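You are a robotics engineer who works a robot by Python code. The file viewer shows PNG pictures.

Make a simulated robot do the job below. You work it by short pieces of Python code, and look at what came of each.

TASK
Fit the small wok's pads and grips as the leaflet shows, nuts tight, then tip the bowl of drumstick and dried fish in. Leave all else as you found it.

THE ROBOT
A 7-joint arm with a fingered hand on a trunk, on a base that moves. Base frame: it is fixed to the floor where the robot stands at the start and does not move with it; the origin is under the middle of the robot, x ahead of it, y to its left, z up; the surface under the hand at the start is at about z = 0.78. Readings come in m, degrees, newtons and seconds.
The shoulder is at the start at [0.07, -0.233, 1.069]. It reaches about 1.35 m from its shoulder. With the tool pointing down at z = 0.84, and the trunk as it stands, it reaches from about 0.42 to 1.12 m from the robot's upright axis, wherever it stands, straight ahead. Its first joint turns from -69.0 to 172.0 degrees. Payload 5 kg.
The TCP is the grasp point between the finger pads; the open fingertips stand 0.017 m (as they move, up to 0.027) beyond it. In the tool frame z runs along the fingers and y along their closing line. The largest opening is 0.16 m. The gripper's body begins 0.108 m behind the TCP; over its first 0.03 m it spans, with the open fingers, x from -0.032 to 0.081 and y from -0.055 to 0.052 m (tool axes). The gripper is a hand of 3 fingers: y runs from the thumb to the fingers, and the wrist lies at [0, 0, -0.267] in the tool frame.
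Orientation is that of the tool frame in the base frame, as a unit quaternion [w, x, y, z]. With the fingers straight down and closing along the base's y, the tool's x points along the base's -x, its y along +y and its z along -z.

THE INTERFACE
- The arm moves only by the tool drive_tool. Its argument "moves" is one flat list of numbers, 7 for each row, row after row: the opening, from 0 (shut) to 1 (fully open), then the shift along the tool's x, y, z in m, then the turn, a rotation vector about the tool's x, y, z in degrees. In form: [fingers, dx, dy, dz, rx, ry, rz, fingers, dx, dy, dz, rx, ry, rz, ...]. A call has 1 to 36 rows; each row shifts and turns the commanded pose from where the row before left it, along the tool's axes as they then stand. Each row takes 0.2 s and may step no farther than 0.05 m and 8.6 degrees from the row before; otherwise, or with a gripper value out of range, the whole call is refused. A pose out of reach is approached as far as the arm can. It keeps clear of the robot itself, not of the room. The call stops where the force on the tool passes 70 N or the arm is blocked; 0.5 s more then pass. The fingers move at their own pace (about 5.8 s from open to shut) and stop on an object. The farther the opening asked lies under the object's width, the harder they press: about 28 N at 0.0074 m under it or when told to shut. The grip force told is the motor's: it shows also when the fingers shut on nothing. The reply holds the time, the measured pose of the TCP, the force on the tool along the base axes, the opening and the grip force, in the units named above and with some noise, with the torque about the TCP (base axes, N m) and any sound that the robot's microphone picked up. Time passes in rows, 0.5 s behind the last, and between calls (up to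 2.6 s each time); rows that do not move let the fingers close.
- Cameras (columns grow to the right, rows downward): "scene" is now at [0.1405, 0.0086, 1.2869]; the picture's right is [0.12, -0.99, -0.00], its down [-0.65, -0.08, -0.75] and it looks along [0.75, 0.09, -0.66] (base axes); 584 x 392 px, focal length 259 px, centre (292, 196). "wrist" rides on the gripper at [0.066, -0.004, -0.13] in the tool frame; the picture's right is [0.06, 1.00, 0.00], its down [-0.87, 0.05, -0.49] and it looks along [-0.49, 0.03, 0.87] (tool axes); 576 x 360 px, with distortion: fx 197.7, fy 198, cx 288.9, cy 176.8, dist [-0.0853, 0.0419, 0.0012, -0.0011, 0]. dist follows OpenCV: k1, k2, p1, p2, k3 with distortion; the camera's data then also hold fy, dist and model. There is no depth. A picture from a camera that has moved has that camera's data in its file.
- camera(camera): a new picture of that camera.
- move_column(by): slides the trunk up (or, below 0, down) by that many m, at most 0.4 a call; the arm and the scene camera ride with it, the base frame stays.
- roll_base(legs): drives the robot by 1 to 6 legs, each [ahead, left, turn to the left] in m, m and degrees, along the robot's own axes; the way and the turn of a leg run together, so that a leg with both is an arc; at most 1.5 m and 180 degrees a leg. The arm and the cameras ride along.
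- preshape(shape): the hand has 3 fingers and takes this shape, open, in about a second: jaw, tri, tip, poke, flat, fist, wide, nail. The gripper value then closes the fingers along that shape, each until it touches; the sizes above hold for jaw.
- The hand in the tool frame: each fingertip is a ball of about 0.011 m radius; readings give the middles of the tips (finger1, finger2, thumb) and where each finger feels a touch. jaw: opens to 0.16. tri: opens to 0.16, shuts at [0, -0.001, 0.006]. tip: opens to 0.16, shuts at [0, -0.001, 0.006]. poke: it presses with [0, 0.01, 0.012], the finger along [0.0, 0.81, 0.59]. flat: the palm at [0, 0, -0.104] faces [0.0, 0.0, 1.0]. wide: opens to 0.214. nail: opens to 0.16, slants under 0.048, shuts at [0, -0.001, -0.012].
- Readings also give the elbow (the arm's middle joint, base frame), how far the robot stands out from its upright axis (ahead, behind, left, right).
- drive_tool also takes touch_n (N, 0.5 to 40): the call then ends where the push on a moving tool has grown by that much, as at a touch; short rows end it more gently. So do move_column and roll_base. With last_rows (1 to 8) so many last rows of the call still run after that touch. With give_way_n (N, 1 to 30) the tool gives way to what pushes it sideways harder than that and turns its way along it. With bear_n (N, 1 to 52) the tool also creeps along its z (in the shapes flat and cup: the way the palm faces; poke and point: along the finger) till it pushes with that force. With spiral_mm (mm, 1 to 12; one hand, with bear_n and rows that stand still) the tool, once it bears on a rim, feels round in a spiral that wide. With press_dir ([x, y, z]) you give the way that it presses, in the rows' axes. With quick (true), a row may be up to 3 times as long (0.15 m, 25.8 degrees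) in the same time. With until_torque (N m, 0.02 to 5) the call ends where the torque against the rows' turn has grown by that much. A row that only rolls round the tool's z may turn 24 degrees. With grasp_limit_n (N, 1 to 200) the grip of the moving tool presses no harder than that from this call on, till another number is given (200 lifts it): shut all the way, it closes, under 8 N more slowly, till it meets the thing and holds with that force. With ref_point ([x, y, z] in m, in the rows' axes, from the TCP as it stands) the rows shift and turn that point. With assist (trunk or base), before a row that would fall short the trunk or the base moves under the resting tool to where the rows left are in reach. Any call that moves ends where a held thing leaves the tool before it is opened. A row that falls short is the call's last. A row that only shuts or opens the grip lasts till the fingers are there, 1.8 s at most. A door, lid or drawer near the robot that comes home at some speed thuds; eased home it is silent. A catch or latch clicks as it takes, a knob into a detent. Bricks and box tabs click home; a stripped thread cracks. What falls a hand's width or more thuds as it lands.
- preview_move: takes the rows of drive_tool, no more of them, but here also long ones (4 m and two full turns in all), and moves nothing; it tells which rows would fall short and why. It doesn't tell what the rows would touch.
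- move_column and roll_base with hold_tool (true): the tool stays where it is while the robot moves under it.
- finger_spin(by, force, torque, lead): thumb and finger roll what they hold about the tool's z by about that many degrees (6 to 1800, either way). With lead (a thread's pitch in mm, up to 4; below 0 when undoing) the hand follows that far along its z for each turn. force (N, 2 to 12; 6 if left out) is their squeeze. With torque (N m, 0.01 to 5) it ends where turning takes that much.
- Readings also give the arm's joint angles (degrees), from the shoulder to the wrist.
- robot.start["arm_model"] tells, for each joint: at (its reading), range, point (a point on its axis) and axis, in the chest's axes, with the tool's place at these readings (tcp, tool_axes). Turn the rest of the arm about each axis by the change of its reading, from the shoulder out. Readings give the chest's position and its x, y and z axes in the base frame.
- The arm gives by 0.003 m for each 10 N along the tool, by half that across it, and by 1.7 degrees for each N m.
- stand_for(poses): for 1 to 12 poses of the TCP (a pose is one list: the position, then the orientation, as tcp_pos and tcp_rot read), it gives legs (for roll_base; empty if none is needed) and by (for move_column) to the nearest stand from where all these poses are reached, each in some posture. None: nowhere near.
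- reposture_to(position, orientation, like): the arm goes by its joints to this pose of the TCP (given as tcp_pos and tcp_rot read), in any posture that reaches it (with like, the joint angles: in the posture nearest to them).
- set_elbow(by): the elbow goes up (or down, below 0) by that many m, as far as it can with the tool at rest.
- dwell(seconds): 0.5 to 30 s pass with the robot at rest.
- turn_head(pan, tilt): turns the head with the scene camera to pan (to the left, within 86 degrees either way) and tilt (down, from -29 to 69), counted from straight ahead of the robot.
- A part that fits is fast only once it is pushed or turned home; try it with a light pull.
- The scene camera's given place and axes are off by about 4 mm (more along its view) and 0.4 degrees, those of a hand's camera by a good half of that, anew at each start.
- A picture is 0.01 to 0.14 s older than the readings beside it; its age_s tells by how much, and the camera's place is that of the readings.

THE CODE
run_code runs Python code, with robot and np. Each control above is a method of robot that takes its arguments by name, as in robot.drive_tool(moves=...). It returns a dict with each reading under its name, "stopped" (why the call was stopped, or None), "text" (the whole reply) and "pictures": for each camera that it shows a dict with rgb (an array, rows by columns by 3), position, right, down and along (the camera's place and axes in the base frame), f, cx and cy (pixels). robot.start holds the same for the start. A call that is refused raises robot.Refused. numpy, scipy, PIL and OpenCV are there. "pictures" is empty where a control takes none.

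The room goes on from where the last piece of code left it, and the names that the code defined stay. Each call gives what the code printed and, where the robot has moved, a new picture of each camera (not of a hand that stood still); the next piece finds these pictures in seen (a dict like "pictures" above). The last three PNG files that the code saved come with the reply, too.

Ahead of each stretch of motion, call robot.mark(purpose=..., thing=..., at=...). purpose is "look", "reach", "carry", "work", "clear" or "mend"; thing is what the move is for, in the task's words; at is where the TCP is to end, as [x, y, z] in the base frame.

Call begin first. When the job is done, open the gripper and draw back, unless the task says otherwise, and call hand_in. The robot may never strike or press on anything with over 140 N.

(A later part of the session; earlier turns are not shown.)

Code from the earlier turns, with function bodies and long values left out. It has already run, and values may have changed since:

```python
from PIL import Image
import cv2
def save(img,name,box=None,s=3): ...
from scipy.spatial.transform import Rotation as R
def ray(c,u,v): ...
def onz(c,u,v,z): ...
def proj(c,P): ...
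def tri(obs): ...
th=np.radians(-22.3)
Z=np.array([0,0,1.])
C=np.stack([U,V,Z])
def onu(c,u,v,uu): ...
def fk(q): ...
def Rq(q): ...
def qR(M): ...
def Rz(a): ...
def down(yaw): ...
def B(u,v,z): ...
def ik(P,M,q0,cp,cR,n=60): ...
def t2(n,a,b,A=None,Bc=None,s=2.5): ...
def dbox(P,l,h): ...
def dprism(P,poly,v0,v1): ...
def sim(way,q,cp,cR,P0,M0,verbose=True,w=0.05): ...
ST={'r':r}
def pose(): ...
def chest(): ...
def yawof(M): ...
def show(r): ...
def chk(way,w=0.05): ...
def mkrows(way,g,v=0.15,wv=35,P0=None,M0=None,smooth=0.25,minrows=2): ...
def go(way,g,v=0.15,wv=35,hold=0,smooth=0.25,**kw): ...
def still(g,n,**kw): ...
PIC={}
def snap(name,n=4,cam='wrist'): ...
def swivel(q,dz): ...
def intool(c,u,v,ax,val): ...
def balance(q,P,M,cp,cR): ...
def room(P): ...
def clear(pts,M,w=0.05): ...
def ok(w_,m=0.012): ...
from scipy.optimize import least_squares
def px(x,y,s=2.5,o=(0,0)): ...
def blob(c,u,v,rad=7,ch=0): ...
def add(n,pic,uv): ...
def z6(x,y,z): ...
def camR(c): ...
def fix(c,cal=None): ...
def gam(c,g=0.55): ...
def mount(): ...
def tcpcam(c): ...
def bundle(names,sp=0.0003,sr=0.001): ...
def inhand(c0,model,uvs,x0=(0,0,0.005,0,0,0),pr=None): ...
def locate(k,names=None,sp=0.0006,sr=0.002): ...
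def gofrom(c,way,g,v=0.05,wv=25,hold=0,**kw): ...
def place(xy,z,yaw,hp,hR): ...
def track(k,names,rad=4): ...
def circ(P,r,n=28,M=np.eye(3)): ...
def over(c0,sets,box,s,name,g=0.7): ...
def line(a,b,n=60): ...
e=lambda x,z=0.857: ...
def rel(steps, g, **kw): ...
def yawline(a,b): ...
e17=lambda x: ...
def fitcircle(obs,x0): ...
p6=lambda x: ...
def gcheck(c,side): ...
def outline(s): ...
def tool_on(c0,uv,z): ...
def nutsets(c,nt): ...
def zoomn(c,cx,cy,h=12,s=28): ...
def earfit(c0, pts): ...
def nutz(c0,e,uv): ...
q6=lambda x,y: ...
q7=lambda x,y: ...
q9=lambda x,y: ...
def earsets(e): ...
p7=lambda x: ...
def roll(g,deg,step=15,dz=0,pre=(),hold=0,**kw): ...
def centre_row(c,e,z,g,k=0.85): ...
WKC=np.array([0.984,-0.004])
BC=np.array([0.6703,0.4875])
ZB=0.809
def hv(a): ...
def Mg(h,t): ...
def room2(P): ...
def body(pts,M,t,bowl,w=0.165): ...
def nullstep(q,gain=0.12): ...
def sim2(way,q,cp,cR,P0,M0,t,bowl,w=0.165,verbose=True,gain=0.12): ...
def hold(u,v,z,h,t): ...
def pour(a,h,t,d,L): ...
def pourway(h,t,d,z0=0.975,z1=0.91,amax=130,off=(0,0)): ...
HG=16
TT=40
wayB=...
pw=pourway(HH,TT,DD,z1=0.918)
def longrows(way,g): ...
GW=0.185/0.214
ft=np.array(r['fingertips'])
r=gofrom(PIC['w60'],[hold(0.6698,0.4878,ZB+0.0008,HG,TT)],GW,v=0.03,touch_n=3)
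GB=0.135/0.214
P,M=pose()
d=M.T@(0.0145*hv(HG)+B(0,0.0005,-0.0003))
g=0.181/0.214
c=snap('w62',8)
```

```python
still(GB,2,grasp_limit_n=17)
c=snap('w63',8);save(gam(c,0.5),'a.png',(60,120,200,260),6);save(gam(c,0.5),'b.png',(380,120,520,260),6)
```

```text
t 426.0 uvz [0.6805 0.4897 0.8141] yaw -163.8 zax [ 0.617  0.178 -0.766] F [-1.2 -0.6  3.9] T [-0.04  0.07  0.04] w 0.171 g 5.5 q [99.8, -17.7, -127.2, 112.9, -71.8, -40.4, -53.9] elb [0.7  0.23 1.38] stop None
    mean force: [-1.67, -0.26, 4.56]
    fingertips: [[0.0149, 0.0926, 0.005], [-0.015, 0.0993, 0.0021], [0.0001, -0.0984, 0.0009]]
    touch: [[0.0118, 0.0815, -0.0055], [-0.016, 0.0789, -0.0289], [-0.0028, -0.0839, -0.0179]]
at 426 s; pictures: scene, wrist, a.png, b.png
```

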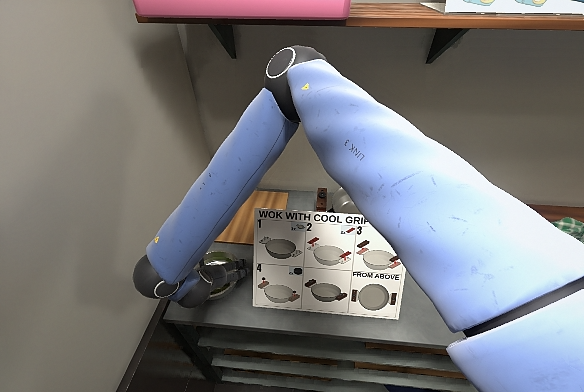

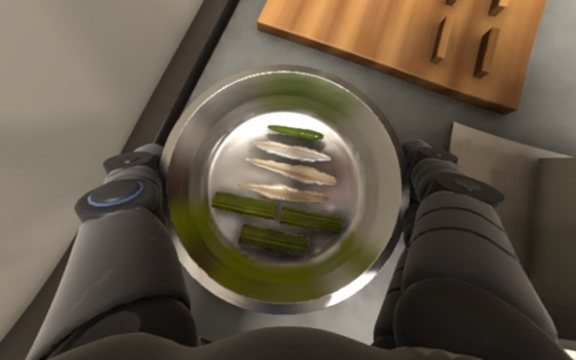

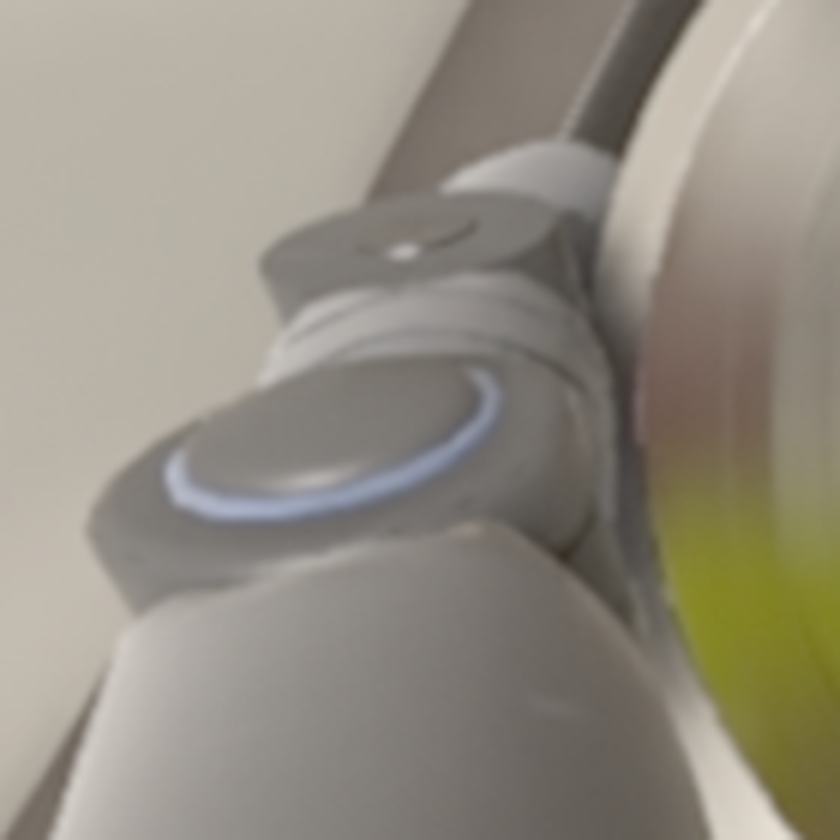

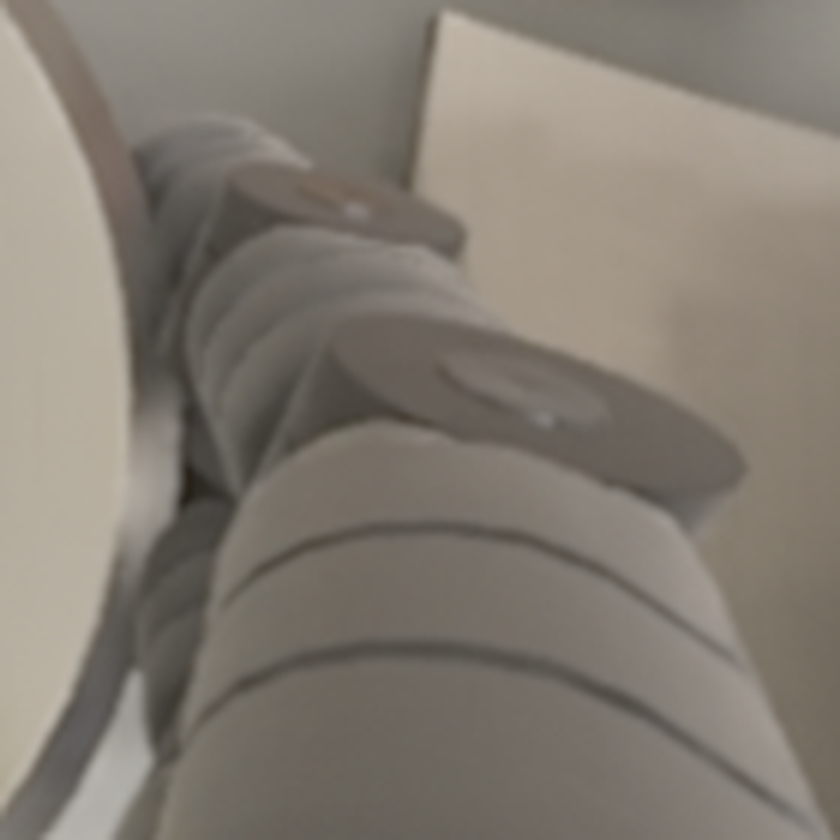

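```python
robot.mark(purpose="carry",thing="bowl to the wok",at=list(pw[0][0]))
rel([(0,0,0.001)]*3+[(0,0,0.002)]*2+[(0,0,0)]*4,GB,grasp_limit_n=17)
c=snap('w64',8);over(c,[circ(B(*BC,0.8255),0.083,120)],(0,0,576,360),2.5,'a.png',0.8);print(C@tcpcam(c)[0])
```

```text
t 428.3 uvz [0.6802 0.4891 0.8198] yaw -163.8 zax [ 0.619  0.178 -0.765] F [-1.4  0.7  3.8] T [ 0.04  0.04 -0.02] w 0.1628 g 15.6 q [100.4, -17.7, -126.7, 113.2, -72.2, -40.0, -53.6] elb [0.7  0.23 1.39] stop None
    mean force: [-0.86, 0.72, 1.51]
    fingertips: [[0.0154, 0.0899, 0.0068], [-0.0158, 0.0945, 0.0044], [0.0006, -0.0957, 0.0036]]
    touch: [[0.0124, 0.0805, 0.0036], [-0.0153, 0.0805, -0.0189], [-0.002, -0.0829, -0.0089]]
[0.6802 0.4915 0.8212]
at 428 s; pictures: scene, wrist, a.png
```

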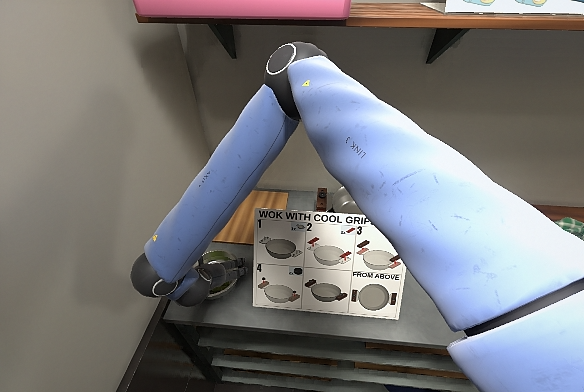

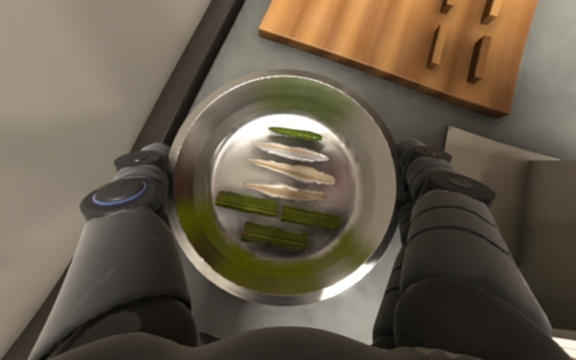

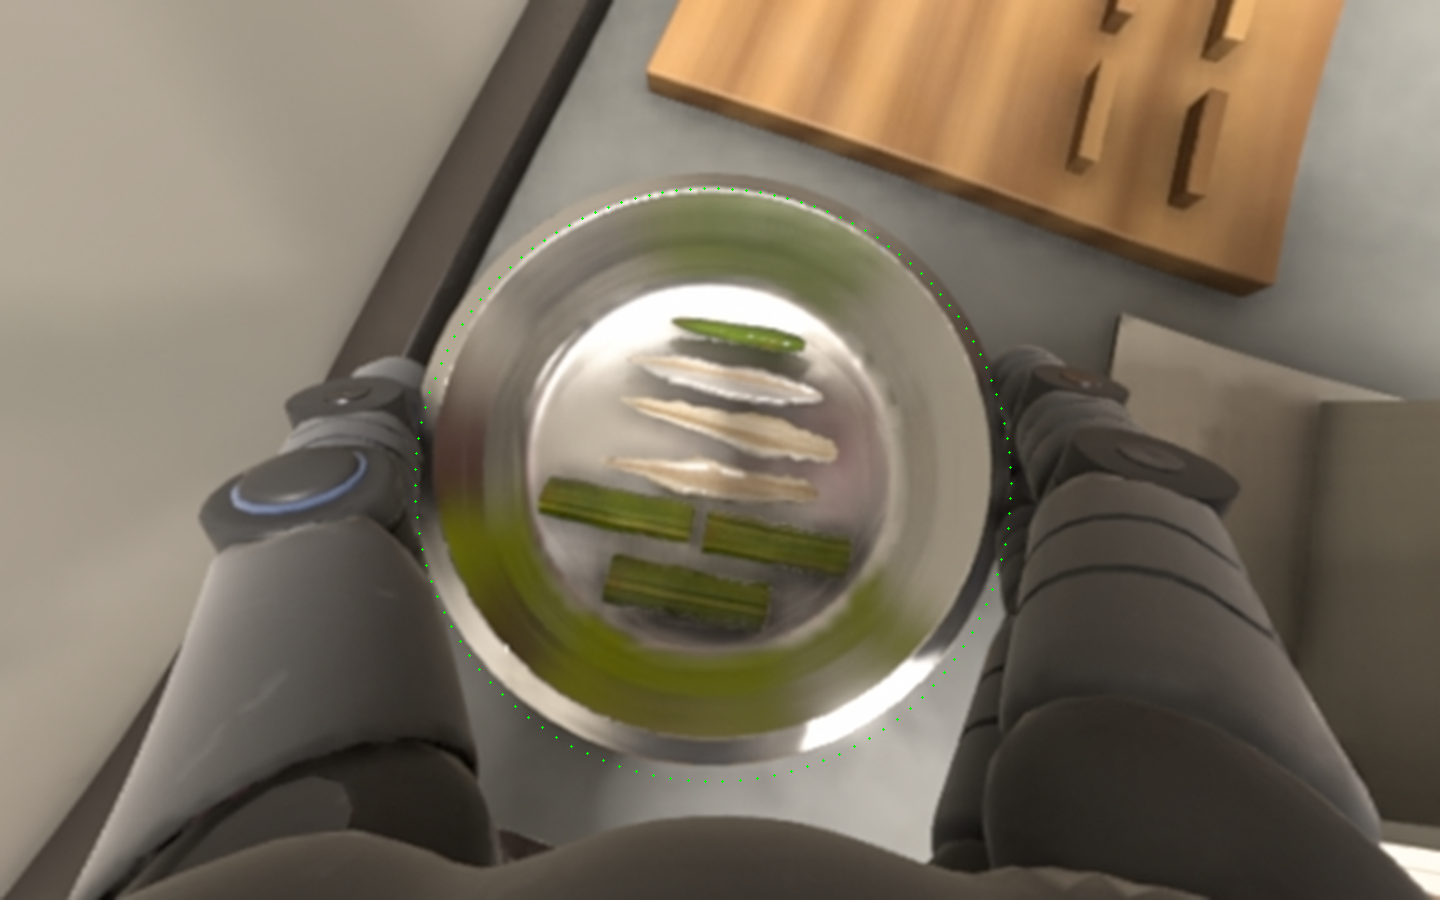

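```python
pts=[px(*x) for x in [(710,174),(520,238),(425,385),(900,243),(995,380),(560,725),(710,765),(860,728),(960,630),(450,610)]]
Q=np.array([C@onz(fix(PIC['w64']),*x,0.8255) for x in pts])[:,:2]
s=least_squares(lambda x:np.linalg.norm(Q-x[:2],axis=1)-x[2],[0.67,0.49,0.083]);print(s.x,np.round(s.fun*1000,1));BC2=s.x[:2]
def setgrasp(t):
    global GP_,GR_
    t=np.radians(t);z=np.array([np.sin(t),0,-np.cos(t)]);y=np.array([-np.cos(t),0,-np.sin(t)]);GR_=np.stack([np.cross(y,z),y,z],1)
    GP_=np.array([-0.0758,0,0.8085-0.8255])-0.0055*z
def Rb(h): return Rz(np.degrees(th)+h)
def tool_of(Pb,Rb_): return Pb+Rb_@GP_,Rb_@GR_
def hold(u,v,z,h): return tool_of(B(u,v,z),Rb(h))
def pour(a,h,d,L):
    Rr=R.from_rotvec(np.cross(Z,hv(d))*np.radians(a)).as_matrix();return tool_of(B(*L)-Rr@(0.08*hv(d)),Rr@Rb(h))
def pourway(h,d,z0=0.975,z1=0.885,amax=130,back=0.02):
    xy=WKC-back*(C@hv(d))[:2]
    return [pour(a,h,d,(xy[0],xy[1],np.interp(a,[0,70,100,130],[z0,z1+0.01,z1,z1]))) for a in range(0,amax+1,10)]
def body(pts,M,t,bowl,w=0.165):
    S=[];N=[]
    for n,a,b,rad in [('up',pts[1],pts[3],0.055),('elb',pts[3],pts[3],0.062),('fore',pts[3],pts[4],0.047),('w5',pts[4],pts[5],0.052),('wr',pts[5],pts[7]-0.17*M[:,2],0.04)]:
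        for s in np.linspace(0,1,14): S.append(np.r_[a+s*(b-a),rad]);N.append(n)
    for n,x,rad in [('hand',(0,0.022,-0.135),0.037),('hand',(0,-0.022,-0.135),0.037),('cam',(0.066,0,-0.138),0.025)]+[('fing',(sx,sy*yy,zz),r_) for sx,sy in((-.015,1),(.015,1),(0,-1.05)) for yy,zz,r_ in((w/2+0.011,0.004,0.012),(w*0.42+0.03,-0.02,0.015),(w*0.18+0.058,-0.062,0.018),(w*0.09+0.05,-0.087,0.017))]:
        S.append(np.r_[pts[7]+M@np.array(x),rad]);N.append(n)
    if bowl:
        R_=M@GR_.T;G=pts[7]-R_@GP_
        for rr,zz in ((0.084,0.8255),(0.078,0.795),(0.069,0.78)):
            for x in circ(np.array([0,0,zz-0.8255]),rr,24):S.append(np.r_[G+R_@x,0]);N.append('bowl')
    S=np.array(S);out={};Pc=S[:,:3]@C.T;rm=room2(Pc)
    if not bowl: rm['bowlrim']=np.hypot(np.linalg.norm(Pc[:,:2]-BC2,axis=1)-0.08,Pc[:,2]-0.8225)-0.003
    for k,d in rm.items():
        d=d-S[:,3]
        if k=='counter':d=d+np.array([n=='bowl' for n in N])
        i=d.argmin();out[k]=(round(float(d[i]),3),N[i])
    return out
setgrasp(26);cp,cR=chest();HG=10
P,M=pose();G0=hold(*BC2,0.8255,HG);up=Z*np.cos(0.25)-hv(HG)*np.sin(0.25)
wayB=[(P+[0,0,0.042],M),(G0[0]+up*0.06,G0[1]),(G0[0]+up*0.045,G0[1])]
w_,q=sim2(wayB,ST['r']['joint angles'],cp,cR,P,M,0,False,w=0.18)
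w_,q=sim2([G0],q,cp,cR,*wayB[-1],0,False,w=0.028);qg=q
for HH,DD in [(-20,-65),(-35,-76),(-45,-80),(-55,-85),(-45,-95),(-65,-90)]:
    pw=pourway(HH,DD)
    wayC=[hold(*BC2,0.855,HG),hold(0.92,0.49,0.945,0),hold(0.99,0.42,0.975,-15),hold(0.99,0.22,0.98,HH),pw[0]]
    w_,q=sim2(wayC,qg,cp,cR,*G0,0,True,w=0.004,verbose=False)
    w2,q2=sim2(pw,q,cp,cR,*pw[0],0,True,w=0.004,verbose=False)
    print(HH,DD,np.round(q),np.round(w_['err'],3),{k:v for k,v in w_.items() if k!='err' and v[0]<0.035},'|',np.round(q2),np.round(w2['err'],3),{k:v for k,v in w2.items() if k!='err' and v[0]<0.035})
```

```text
[0.6744 0.4897 0.0837] [-0.1  0.8 -0.4 -0.4  0.1  0.1  0.   0.5 -0.3 -0.5]
[0.68  0.489 0.862] [ 103.  -16. -123.  116.  -74.  -38.  -54.] e0.0000 elb [0.71 0.22 1.42] w5 [0.49 0.47 1.15] {'leaf': (0.02, 'fing'), 'left': (0.018, 'fing'), 'bowlrim': (0.02, 'fing')}
[0.583 0.474 0.872] [ 103.  -16. -116.  120.  -76.  -22.   43.] e0.0000 elb [0.7  0.22 1.43] w5 [0.45 0.47 1.2 ] {'leaf': (0.016, 'fing'), 'left': (0.016, 'fing'), 'counter': (0.025, 'fing'), 'bowlrim': (0.012, 'fing')}
[0.586 0.474 0.857] [ 103.  -16. -117.  119.  -74.  -23.   43.] e0.0000 elb [0.7  0.22 1.42] w5 [0.45 0.48 1.19] {'counter': (0.029, 'fing')}
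[0.597 0.476 0.813] [  99.  -17. -121.  116.  -72.  -26.   40.] e0.0000 elb [0.71 0.23 1.39] w5 [0.47 0.48 1.14] {'counter': (0.007, 'fing'), 'bowlrim': (0.012, 'fing')}
-20 -65 [ 114.   27. -126.  120.  -70.  -16.   27.] [0.    3.122] {'leaf': (0.016, 'fing'), 'gripL': (0.034, 'bowl')} | [ 40.  55. -58.  71.  17.  85.  50.] [ 0.    16.447] {'leaf': (0.016, 'fing'), 'gripL': (0.034, 'bowl'), 'gripR': (0.003, 'hand')}
-35 -76 [ 114.   20. -127.  112.  -72.   -9.   40.] [0.    2.949] {'tray': (0.027, 'fore'), 'gripL': (0.033, 'bowl')} | [ 42.  60. -70.  77.  40.  71.  64.] [ 0.    15.294] {'gripL': (0.033, 'bowl'), 'gripR': (0.008, 'hand')}
-45 -80 [ 114.   16. -128.  106.  -74.   -3.   48.] [0.    4.194] {'tray': (0.021, 'fore'), 'gripL': (0.033, 'bowl')} | [ 45.  62. -74.  79.  41.  68.  67.] [ 0.    14.515] {'gripL': (0.033, 'bowl'), 'gripR': (0.015, 'hand')}
-55 -85 [ 113.   12. -129.  100.  -75.    2.   54.] [0.    5.306] {'tray': (0.015, 'fore'), 'gripL': (0.033, 'bowl')} | [ 48.  64. -80.  81.  43.  63.  71.] [ 0.    15.172] {'tray': (0.025, 'fore'), 'gripL': (0.033, 'bowl'), 'gripR': (0.021, 'hand')}
-45 -95 [ 113.   15. -128.  102.  -73.   -3.   45.] [0.    4.194] {'tray': (0.02, 'fore'), 'gripL': (0.033, 'bowl')} | [  55.   67. -102.   93.   59.   37.   47.] [ 0.    14.676] {'gripL': (0.033, 'bowl'), 'gripR': (0.028, 'hand')}
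-65 -90 [ 112.    9. -130.   92.  -76.    8.   59.] [0.    5.502] {'tray': (0.005, 'fore'), 'gripL': (0.033, 'bowl')} | [ 51.  65. -85.  84.  44.  58.  73.] [ 0.    15.647] {'shelf': (0.021, 'w5'), 'tray': (0.009, 'fore'), 'gripL': (0.033, 'bowl'), 'gripR': (0.026, 'fing')}
at 428 s; pictures: none, as the robot has not moved
```

```python
robot.mark(purpose="mend",thing="bowl, take it by the near rim instead",at=list(G0[0]))
still(0.182/0.214,1)
P,M=pose();GR=0.028/0.214
wayB=[(P+[0,0,0.05],M),(G0[0]+up*0.062,G0[1]),(G0[0]+up*0.045,G0[1])]
for w in (0.15,0.1,0.06):
    w_,q=sim2(wayB[1:],ST['r']['joint angles'],cp,cR,*wayB[0],0,False,w=w,verbose=False);print(w,w_['bowlrim'],w_['leaf'],w_['left'])
r=go(wayB,lambda s:0.182/0.214 if s<0.11 else GR,v=0.06,wv=20,hold=1)
c=snap('w65',8);over(c,[circ(B(*BC2,0.8255),0.0835,120)],(0,0,576,360),2.5,'a.png',0.8);print(C@tcpcam(c)[0],C@wayB[-1][0])
```

```text
t 429.7 uvz [0.681  0.4901 0.8196] yaw -163.9 zax [ 0.619  0.176 -0.765] F [-0.4  0.5 -1. ] T [ 0.01 -0.02 -0.01] w 0.1795 g 0.0 q [100.3, -17.7, -126.8, 113.2, -72.2, -40.0, -53.7] elb [0.7  0.23 1.39] stop None
    mean force: [-0.1, 0.48, 0.94]
    fingertips: [[0.0149, 0.1026, 0.0002], [-0.0149, 0.1016, 0.0003], [0.0002, -0.1027, -0.0025]]
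0.15 (0.007, 'fing') (0.029, 'fing') (0.028, 'fing')
0.1 (0.005, 'fing') (0.044, 'fing') (0.049, 'fing')
0.06 (0.009, 'fing') (0.051, 'fing') (0.057, 'fing')
t 436.3 uvz [0.5871 0.4731 0.8545] yaw 100.1 zax [ 0.429  0.08  -0.9  ] F [0.6 0.4 0.5] T [ 0.01  0.02 -0.03] w 0.0277 g 0.1 q [104.3, -17.1, -118.1, 119.3, -72.7, -22.7, 43.4] elb [0.7  0.23 1.43] stop None
    fingertips: [[0.0149, 0.0251, 0.005], [-0.015, 0.0236, 0.0072], [-0.0005, -0.0256, 0.0045]]
[0.5862 0.4731 0.8554] [0.5864 0.4742 0.857 ]
at 436 s; pictures: scene, wrist, a.png
```

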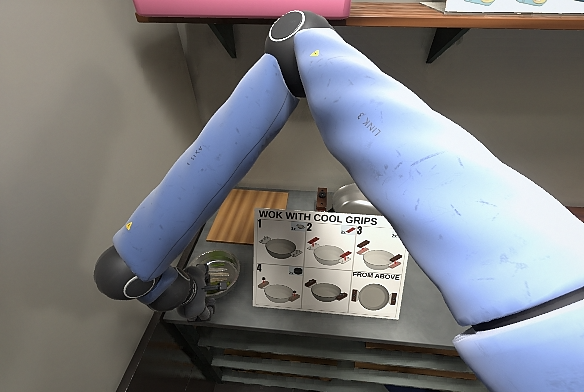

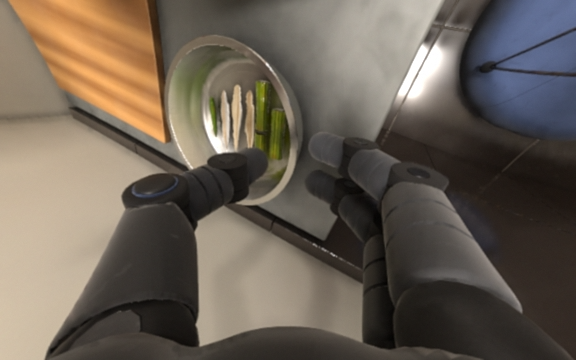

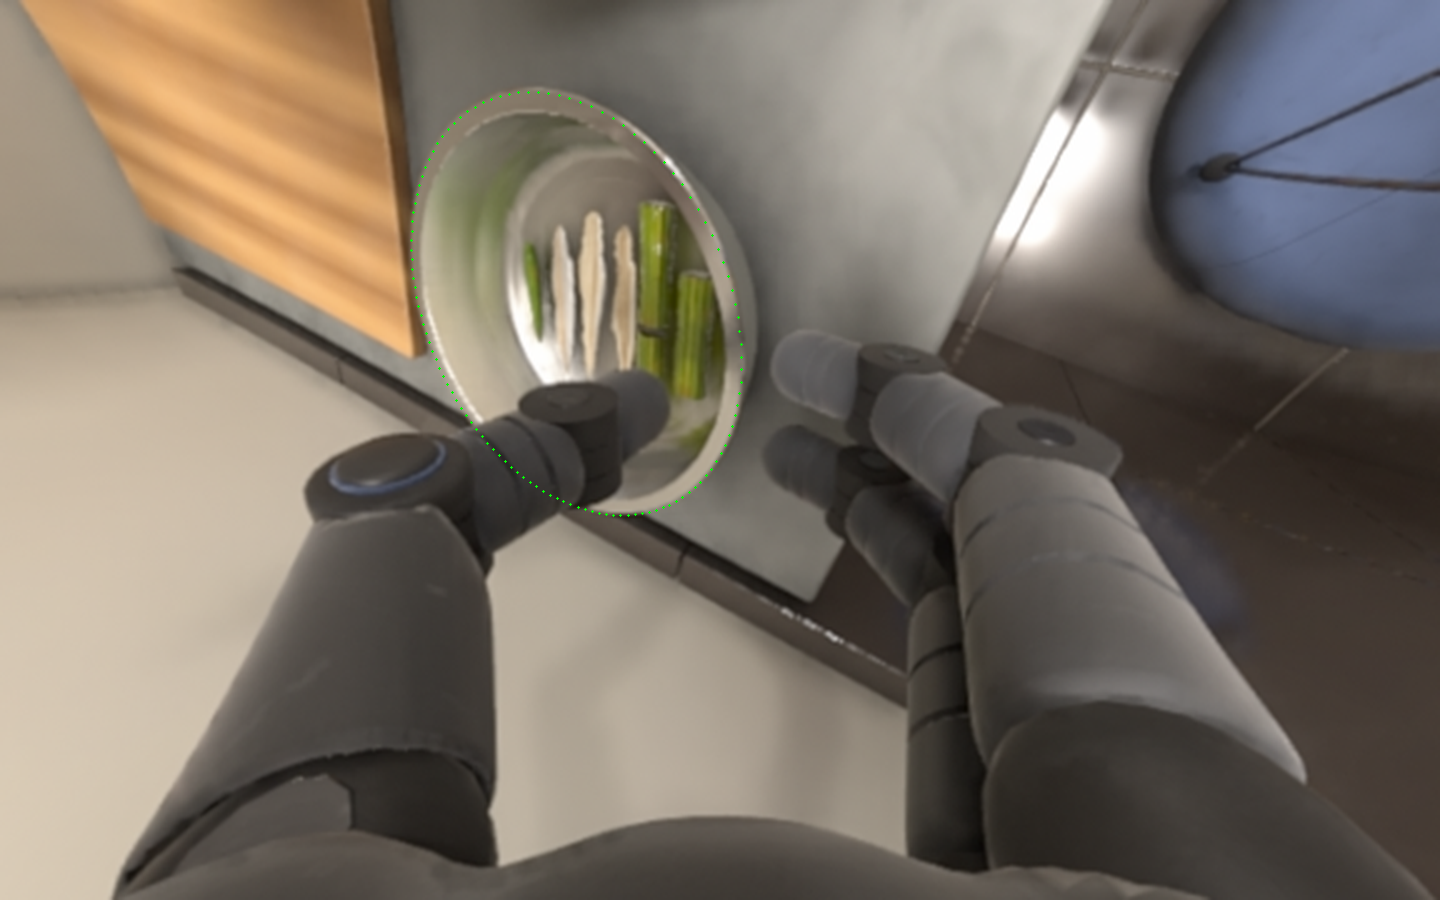

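```python
robot.mark(purpose="reach",thing="bowl's near rim",at=list(G0[0]))
r=gofrom(PIC['w65'],[(G0[0]+[0,0,0.001],G0[1])],GR,v=0.03,touch_n=3)
still(0.0,5,grasp_limit_n=26)
c=snap('w66',8);over(c,[circ(B(*BC2,0.8255),0.0835,120)],(0,0,576,360),2.5,'a.png',0.8);print(C@tcpcam(c)[0],C@G0[0])
```

```text
t 438.6 uvz [0.598  0.477  0.8158] yaw 99.6 zax [ 0.43   0.076 -0.9  ] F [-0.1  0.3  0.6] T [ 0.03 -0.01 -0.02] w 0.0277 g 0.0 q [101.2, -17.7, -121.7, 116.0, -70.6, -25.2, 41.4] elb [0.7  0.23 1.4 ] stop None
    fingertips: [[0.0149, 0.0251, 0.005], [-0.015, 0.0236, 0.0072], [-0.0005, -0.0256, 0.0045]]
t 441.0 uvz [0.5975 0.477  0.8156] yaw 99.6 zax [ 0.426  0.076 -0.902] F [-0.4 -0.1 -0.1] T [-0.03  0.12  0.04] w 0.0013 g 25.9 q [101.1, -17.5, -121.6, 116.0, -70.5, -25.0, 41.2] elb [0.7  0.23 1.4 ] stop None
    mean force: [0.09, -0.17, 0.02]
    fingertips: [[0.0149, 0.0087, 0.0061], [-0.0149, 0.0081, 0.0056], [-0.0004, -0.0119, 0.0041]]
    touch: [[0.015, 0.0021, 0.0072], [-0.0148, 0.0007, 0.0079], [0.0005, -0.0029, 0.0019]]
[0.5964 0.4772 0.8164] [0.5974 0.4761 0.8134]
at 441 s; pictures: scene, wrist, a.png
```

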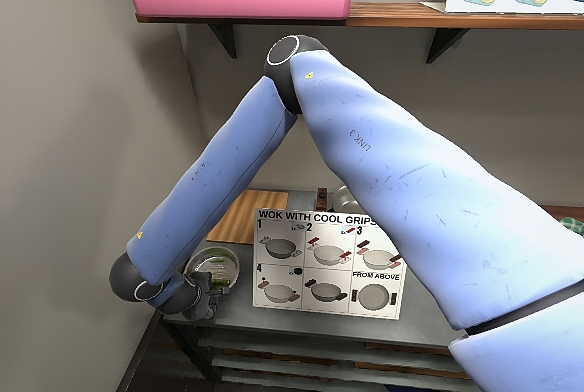

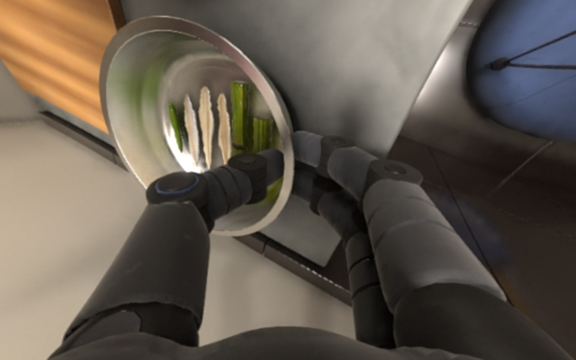

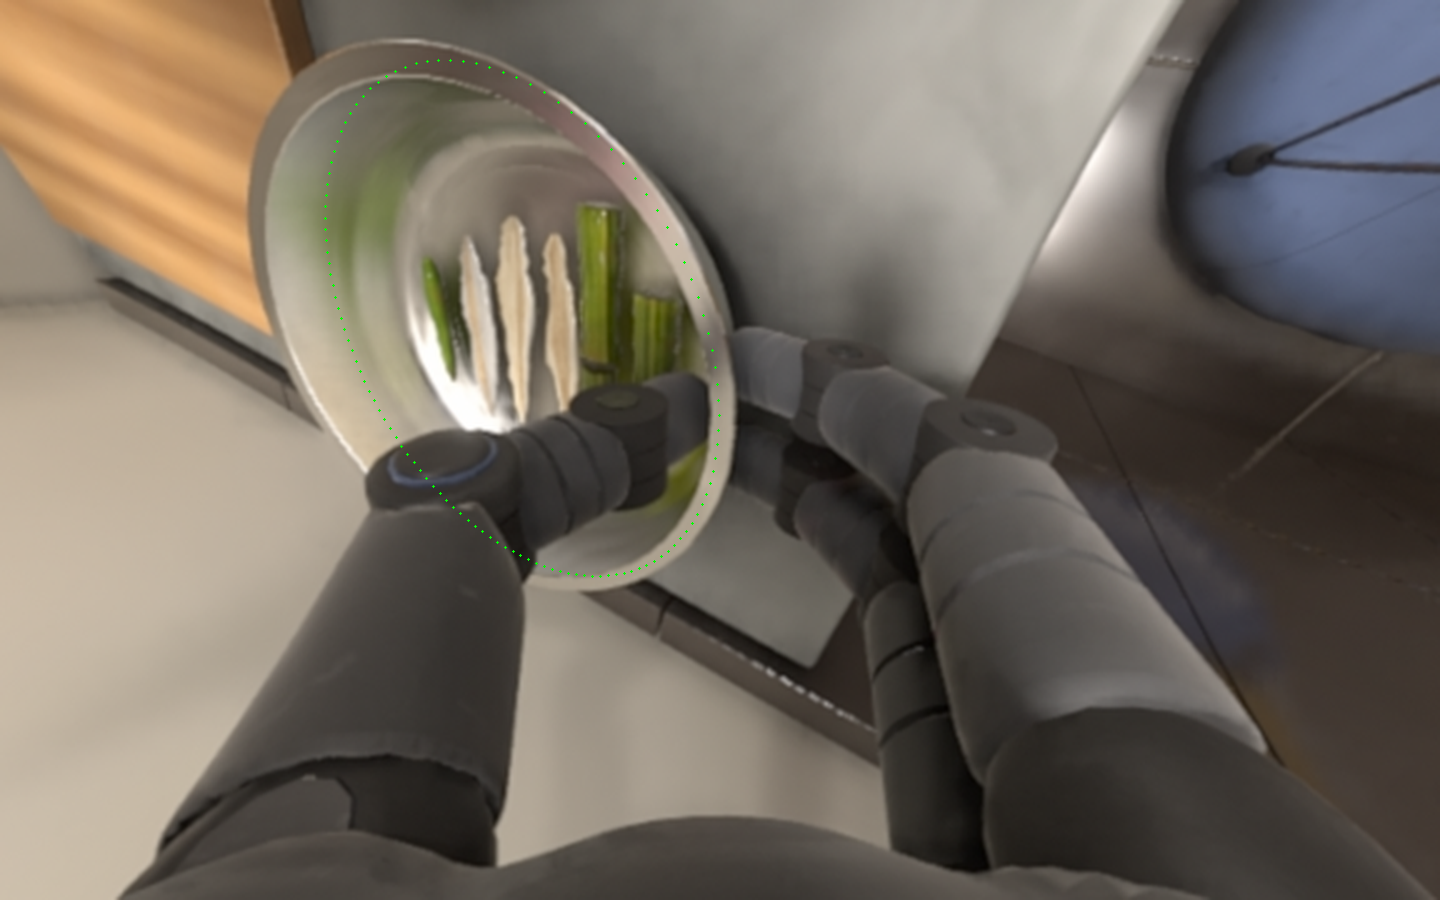

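```python
import inspect
c=PIC['w66']; save(gam(c,0.7),'a.png',None,2.5)
s=snap('s67',3,'scene'); save(s['rgb'],'b.png',None,2.5)
```

```text
at 441 s; pictures: a.png, b.png
```

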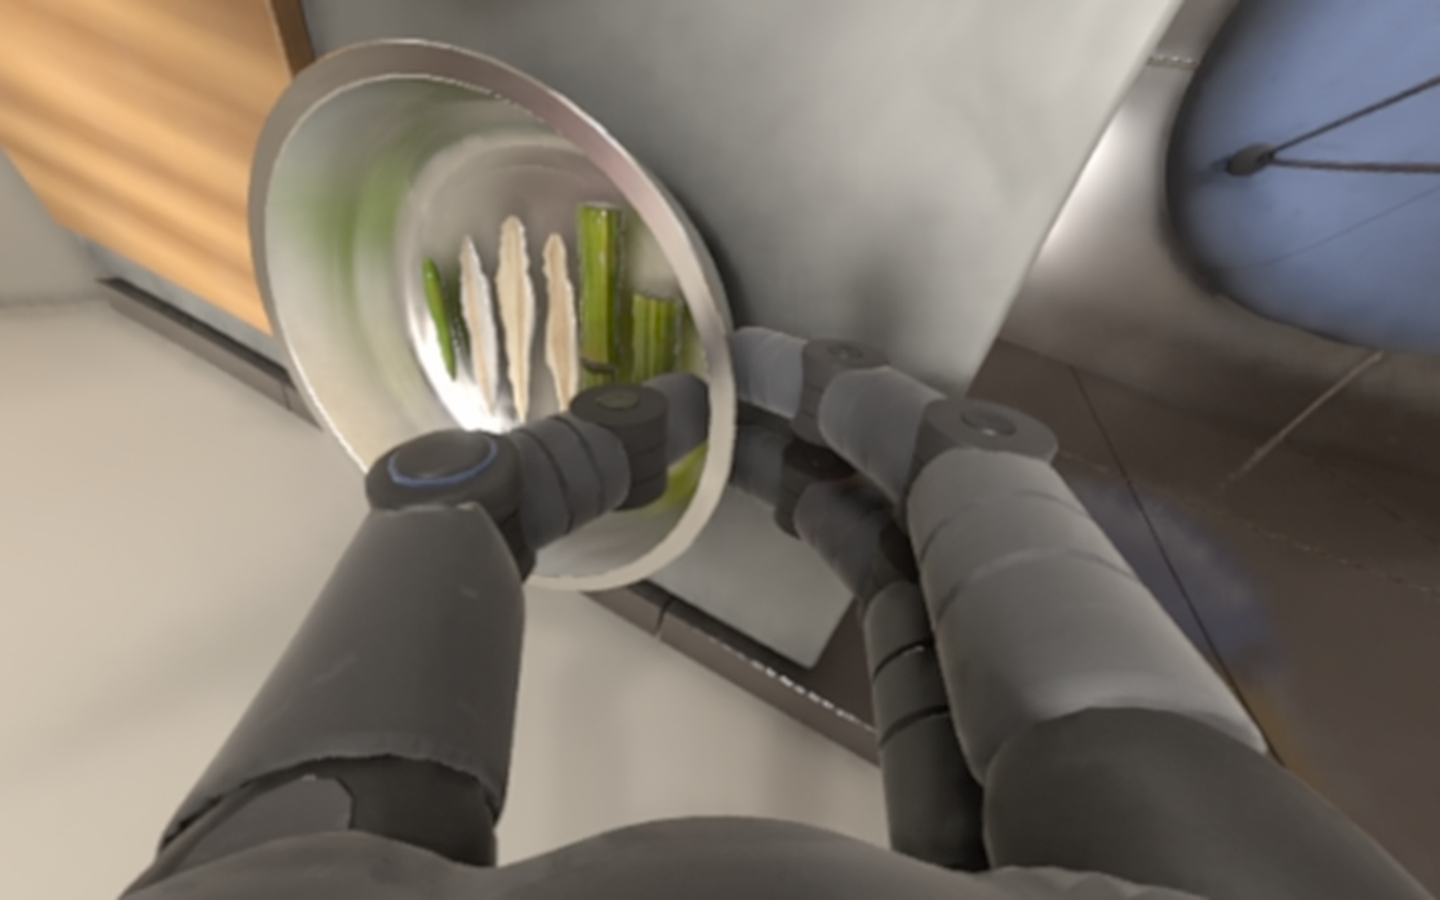

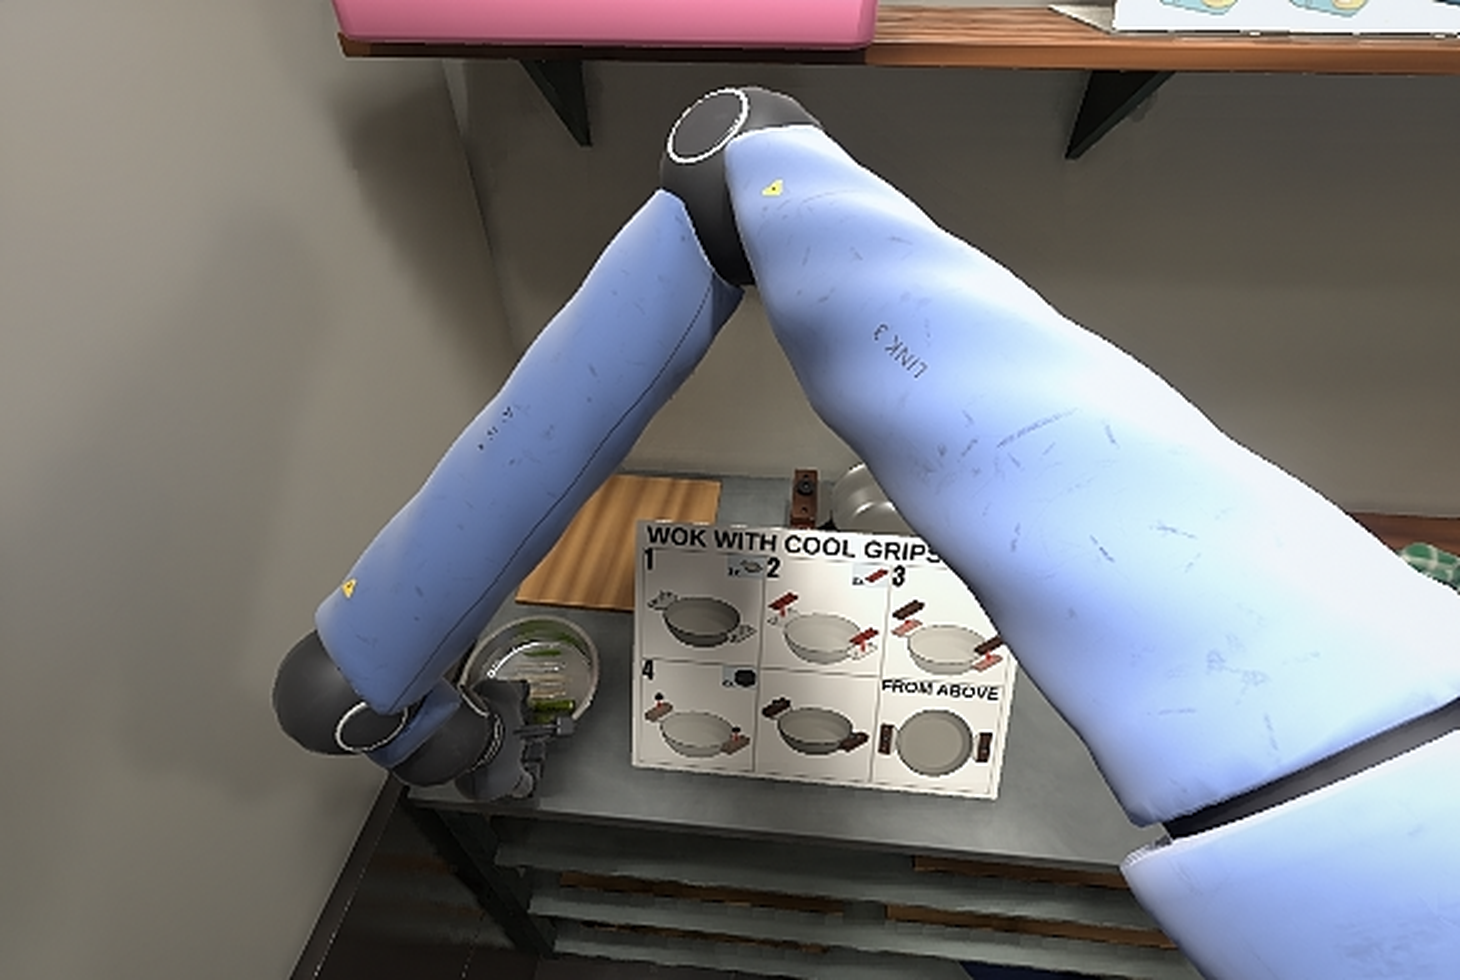

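```python
def fitbowl(c0,pts,x0=None,rr=0.0835):
    c=fix(c0);P,M=tcpcam(c0)
    R0=M@GR_.T;G0_=P-R0@GP_
    def mk(x):
        return G0_+R0@x[:3],R0@R.from_rotvec([x[3],x[4],0]).as_matrix()
    def res(x):
        G,Rr=mk(x);Q=proj(c,circ(G,rr,3000,Rr))
        return [np.min(np.linalg.norm(Q-p_,axis=1)) for p_ in pts]
    best=None
    for ty in (-0.25,-0.15,0,0.1):
        s=least_squares(res,np.array([0.001,0.001,-ty*0.08+0.001,0.01,ty+0.001]),x_scale=[.01,.01,.01,.1,.1],diff_step=1e-2)
        if best is None or s.cost<best.cost:best=s
    G,Rr=mk(best.x);print('x',np.round(best.x[:3],4),np.round(np.degrees(best.x[3:]),1),'res',np.round(best.fun,1),'centre',C@G,'normal',C@Rr[:,2])
    return G,Rr,Rr.T@(P-G),Rr.T@M
pts=(np.array([(400,39),(300,75),(248,200),(270,335),(330,440),(560,95),(680,225),(736,400),(690,550),(580,590)])+.5)/2.5-.5
G,Rr,gp,gr=fitbowl(PIC['w66'],pts)
print(gp,gr)
over(PIC['w66'],[circ(G,0.0835,120,Rr)],np.array([0,0,576,360]),2.5,'a.png')
im=np.array(Image.fromarray(s['rgb'].astype(np.uint8)).crop((160,230,280,330)).resize((960,800),Image.LANCZOS))
for x in proj(s,circ(G,0.0835,60,Rr)): cv2.circle(im,tuple(np.round((x-[160,230]+.5)*8-.5).astype(int).tolist()),2,(0,255,0),-1)
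Image.fromarray(im).save('b.png')
```

```text
x [-0.0056 -0.0017  0.0106] [-0.6 -9.5] res [0.5 0.3 0.4 0.9 0.1 0.2 0.3 0.4 0.8 0.7] centre [0.6684 0.4876 0.8385] normal [-0.1578 -0.0214  0.9872]
[-0.0753  0.0019 -0.0103] [[-0.0008 -0.959   0.2834]
 [-1.      0.0035  0.0091]
 [-0.0097 -0.2834 -0.959 ]]
at 441 s; pictures: a.png, b.png
```

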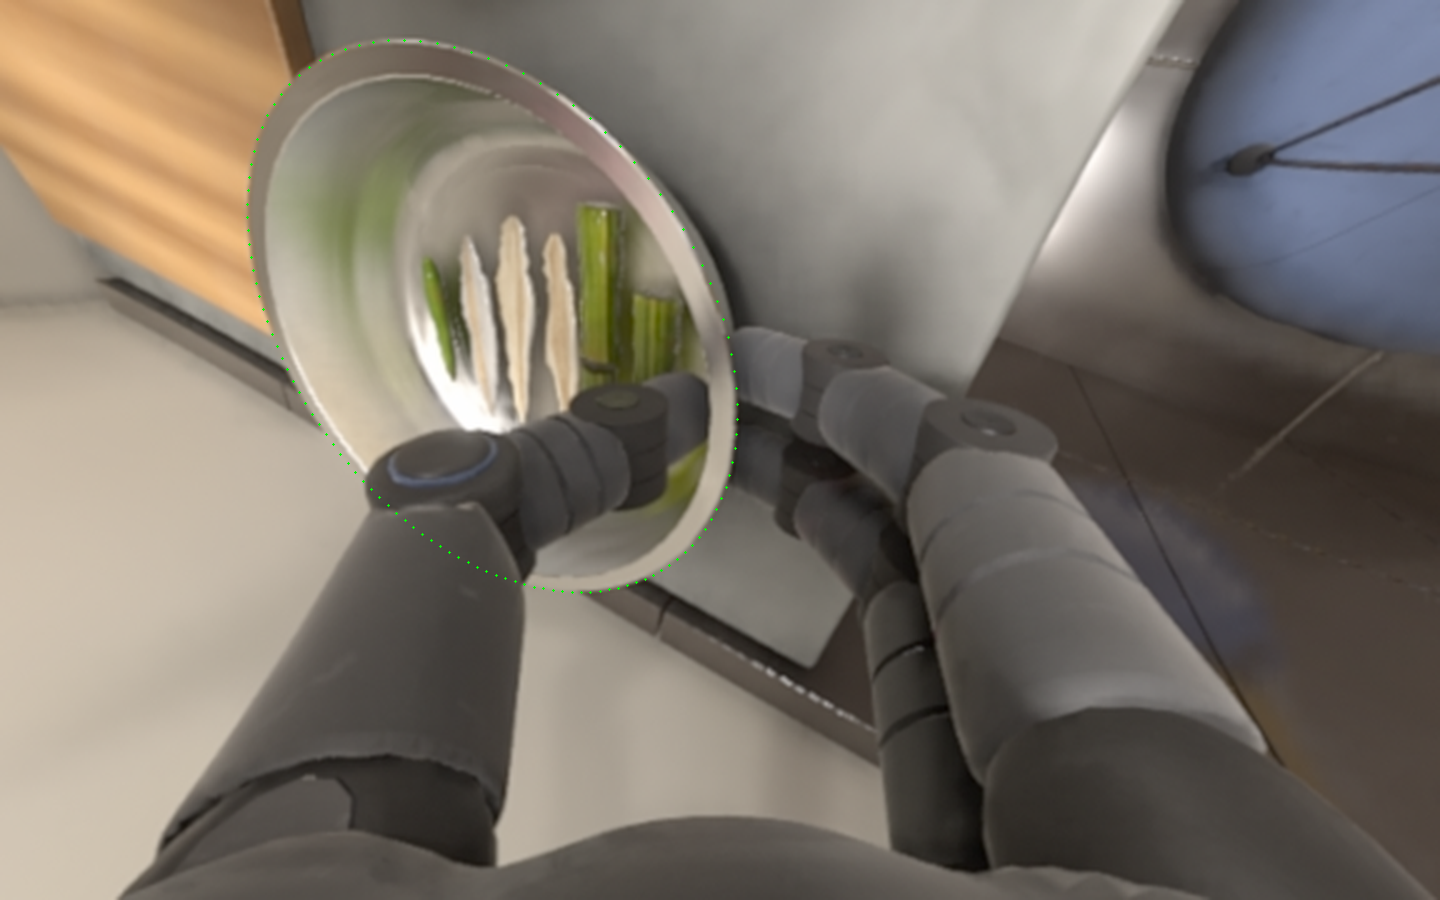

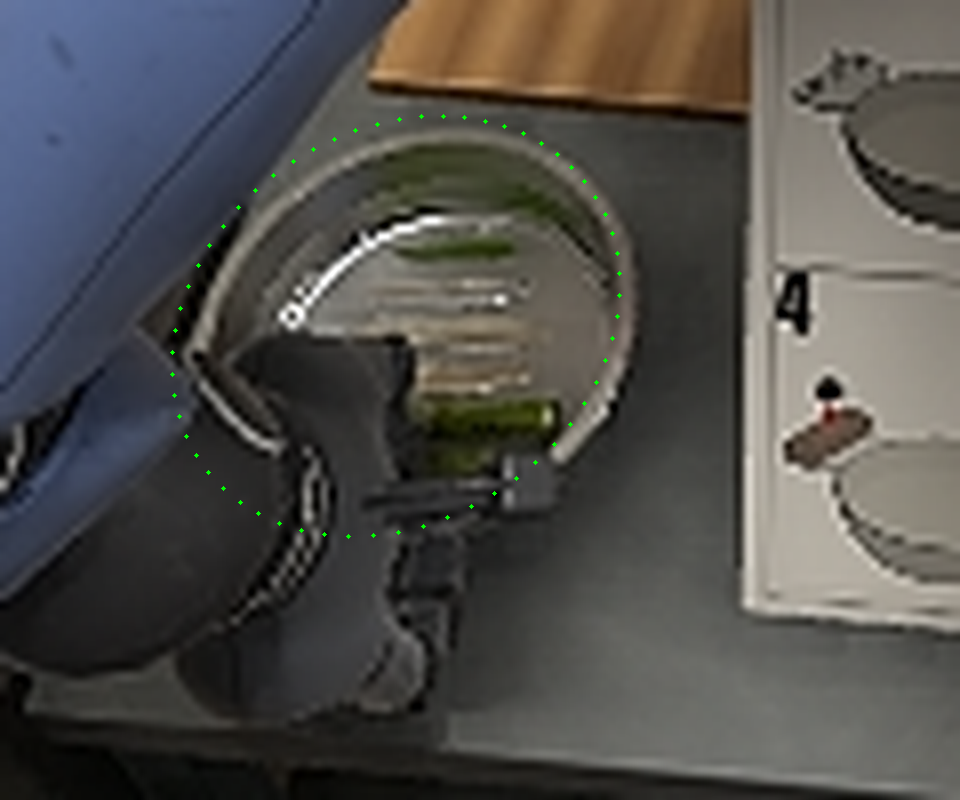

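```python
GP_,GR_=gp,gr
def Rbt(h,t): return Rb(h)@R.from_rotvec([0,-np.radians(t),0]).as_matrix()
def holdt(u,v,z,h,t=9.0): return tool_of(B(u,v,z),Rbt(h,t))
def pour2(a,h,d,L,t):
    Rr=R.from_rotvec(np.cross(Z,hv(d))*np.radians(a)).as_matrix();return tool_of(B(*L)-Rr@(0.08*hv(d)),Rr@Rbt(h,t))
def pourway2(h,d,z0=0.975,z1=0.89,amax=130,back=0.02,t0=9):
    xy=WKC-back*(C@hv(d))[:2]
    return [pour2(a,h,d,(xy[0],xy[1],np.interp(a,[0,70,100,130],[z0,z1+0.01,z1,z1])),np.interp(a,[0,40],[t0,0])) for a in range(0,amax+1,10)]
cp,cR=chest();P0,M0=pose();q0=ST['r']['joint angles']
for HH,DD in [(-30,-85),(-35,-90),(-30,-95),(-25,-85),(-20,-80),(-15,-85),(-35,-80)]:
    pw=pourway2(HH,DD)
    wayC=[holdt(0.6684,0.4876,0.87,HG),holdt(0.92,0.49,0.955,0),holdt(0.99,0.42,0.985,-15),holdt(0.99,0.22,0.985,HH),pw[0]]
    w,q=sim2(wayC+pw[1:],q0,cp,cR,P0,M0,0,True,w=0.004,verbose=False)
    print(HH,DD,{k:v for k,v in w.items() if v[0]<0.05},np.round(q))
```

```text
-30 -85 {'tray': (0.03, 'fore'), 'leaf': (0.049, 'cam'), 'counter': (-0.011, 'w5'), 'wok': (0.038, 'fing'), 'gripL': (0.028, 'bowl'), 'gripR': (-0.004, 'hand'), 'err': (np.float64(6.988026770244341e-05), np.float64(14.562095746656631))} [ 36.  57. -70.  79.  59.  62.  58.]
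-35 -90 {'tray': (0.027, 'fore'), 'leaf': (0.049, 'cam'), 'counter': (-0.012, 'w5'), 'wok': (0.038, 'fing'), 'gripL': (0.026, 'bowl'), 'gripR': (-0.002, 'hand'), 'err': (np.float64(7.063616604887568e-05), np.float64(14.677985936840468))} [ 40.  59. -80.  82.  64.  54.  54.]
-30 -95 {'tray': (0.03, 'fore'), 'leaf': (0.048, 'cam'), 'back': (0.049, 'bowl'), 'counter': (-0.03, 'w5'), 'wok': (0.029, 'cam'), 'gripL': (0.026, 'bowl'), 'gripR': (0.004, 'hand'), 'err': (np.float64(7.023306388400898e-05), np.float64(14.063077787178038))} [ 43.  60. -88.  86.  69.  44.  40.]
-25 -85 {'tray': (0.032, 'fore'), 'leaf': (0.049, 'cam'), 'counter': (-0.021, 'w5'), 'wok': (0.034, 'hand'), 'gripL': (0.029, 'bowl'), 'gripR': (-0.009, 'hand'), 'err': (np.float64(7.103741167755009e-05), np.float64(14.43633340290657))} [ 35.  57. -71.  79.  61.  61.  53.]
-20 -80 {'tray': (0.033, 'fore'), 'leaf': (0.045, 'fing'), 'counter': (-0.018, 'w5'), 'wok': (0.034, 'hand'), 'gripL': (0.03, 'bowl'), 'gripR': (-0.01, 'wr'), 'err': (np.float64(8.411396547087313e-05), np.float64(14.322400754029523))} [ 32.  54. -61.  76.  55.  70.  56.]
-15 -85 {'tray': (0.034, 'fore'), 'leaf': (0.049, 'cam'), 'counter': (-0.042, 'w5'), 'wok': (0.022, 'cam'), 'gripL': (0.03, 'bowl'), 'gripR': (-0.017, 'hand'), 'err': (np.float64(7.63537396565616e-05), np.float64(14.05567471936089))} [ 34.  55. -72.  79.  65.  59.  45.]
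-35 -80 {'tray': (0.027, 'fore'), 'leaf': (0.049, 'cam'), 'counter': (0.012, 'w5'), 'wok': (0.043, 'fing'), 'gripL': (0.029, 'bowl'), 'gripR': (-0.008, 'hand'), 'err': (np.float64(8.697001613585592e-05), np.float64(15.527021275459646))} [ 33.  54. -58.  74.  47.  74.  66.]
at 441 s; pictures: none, as the robot has not moved
```

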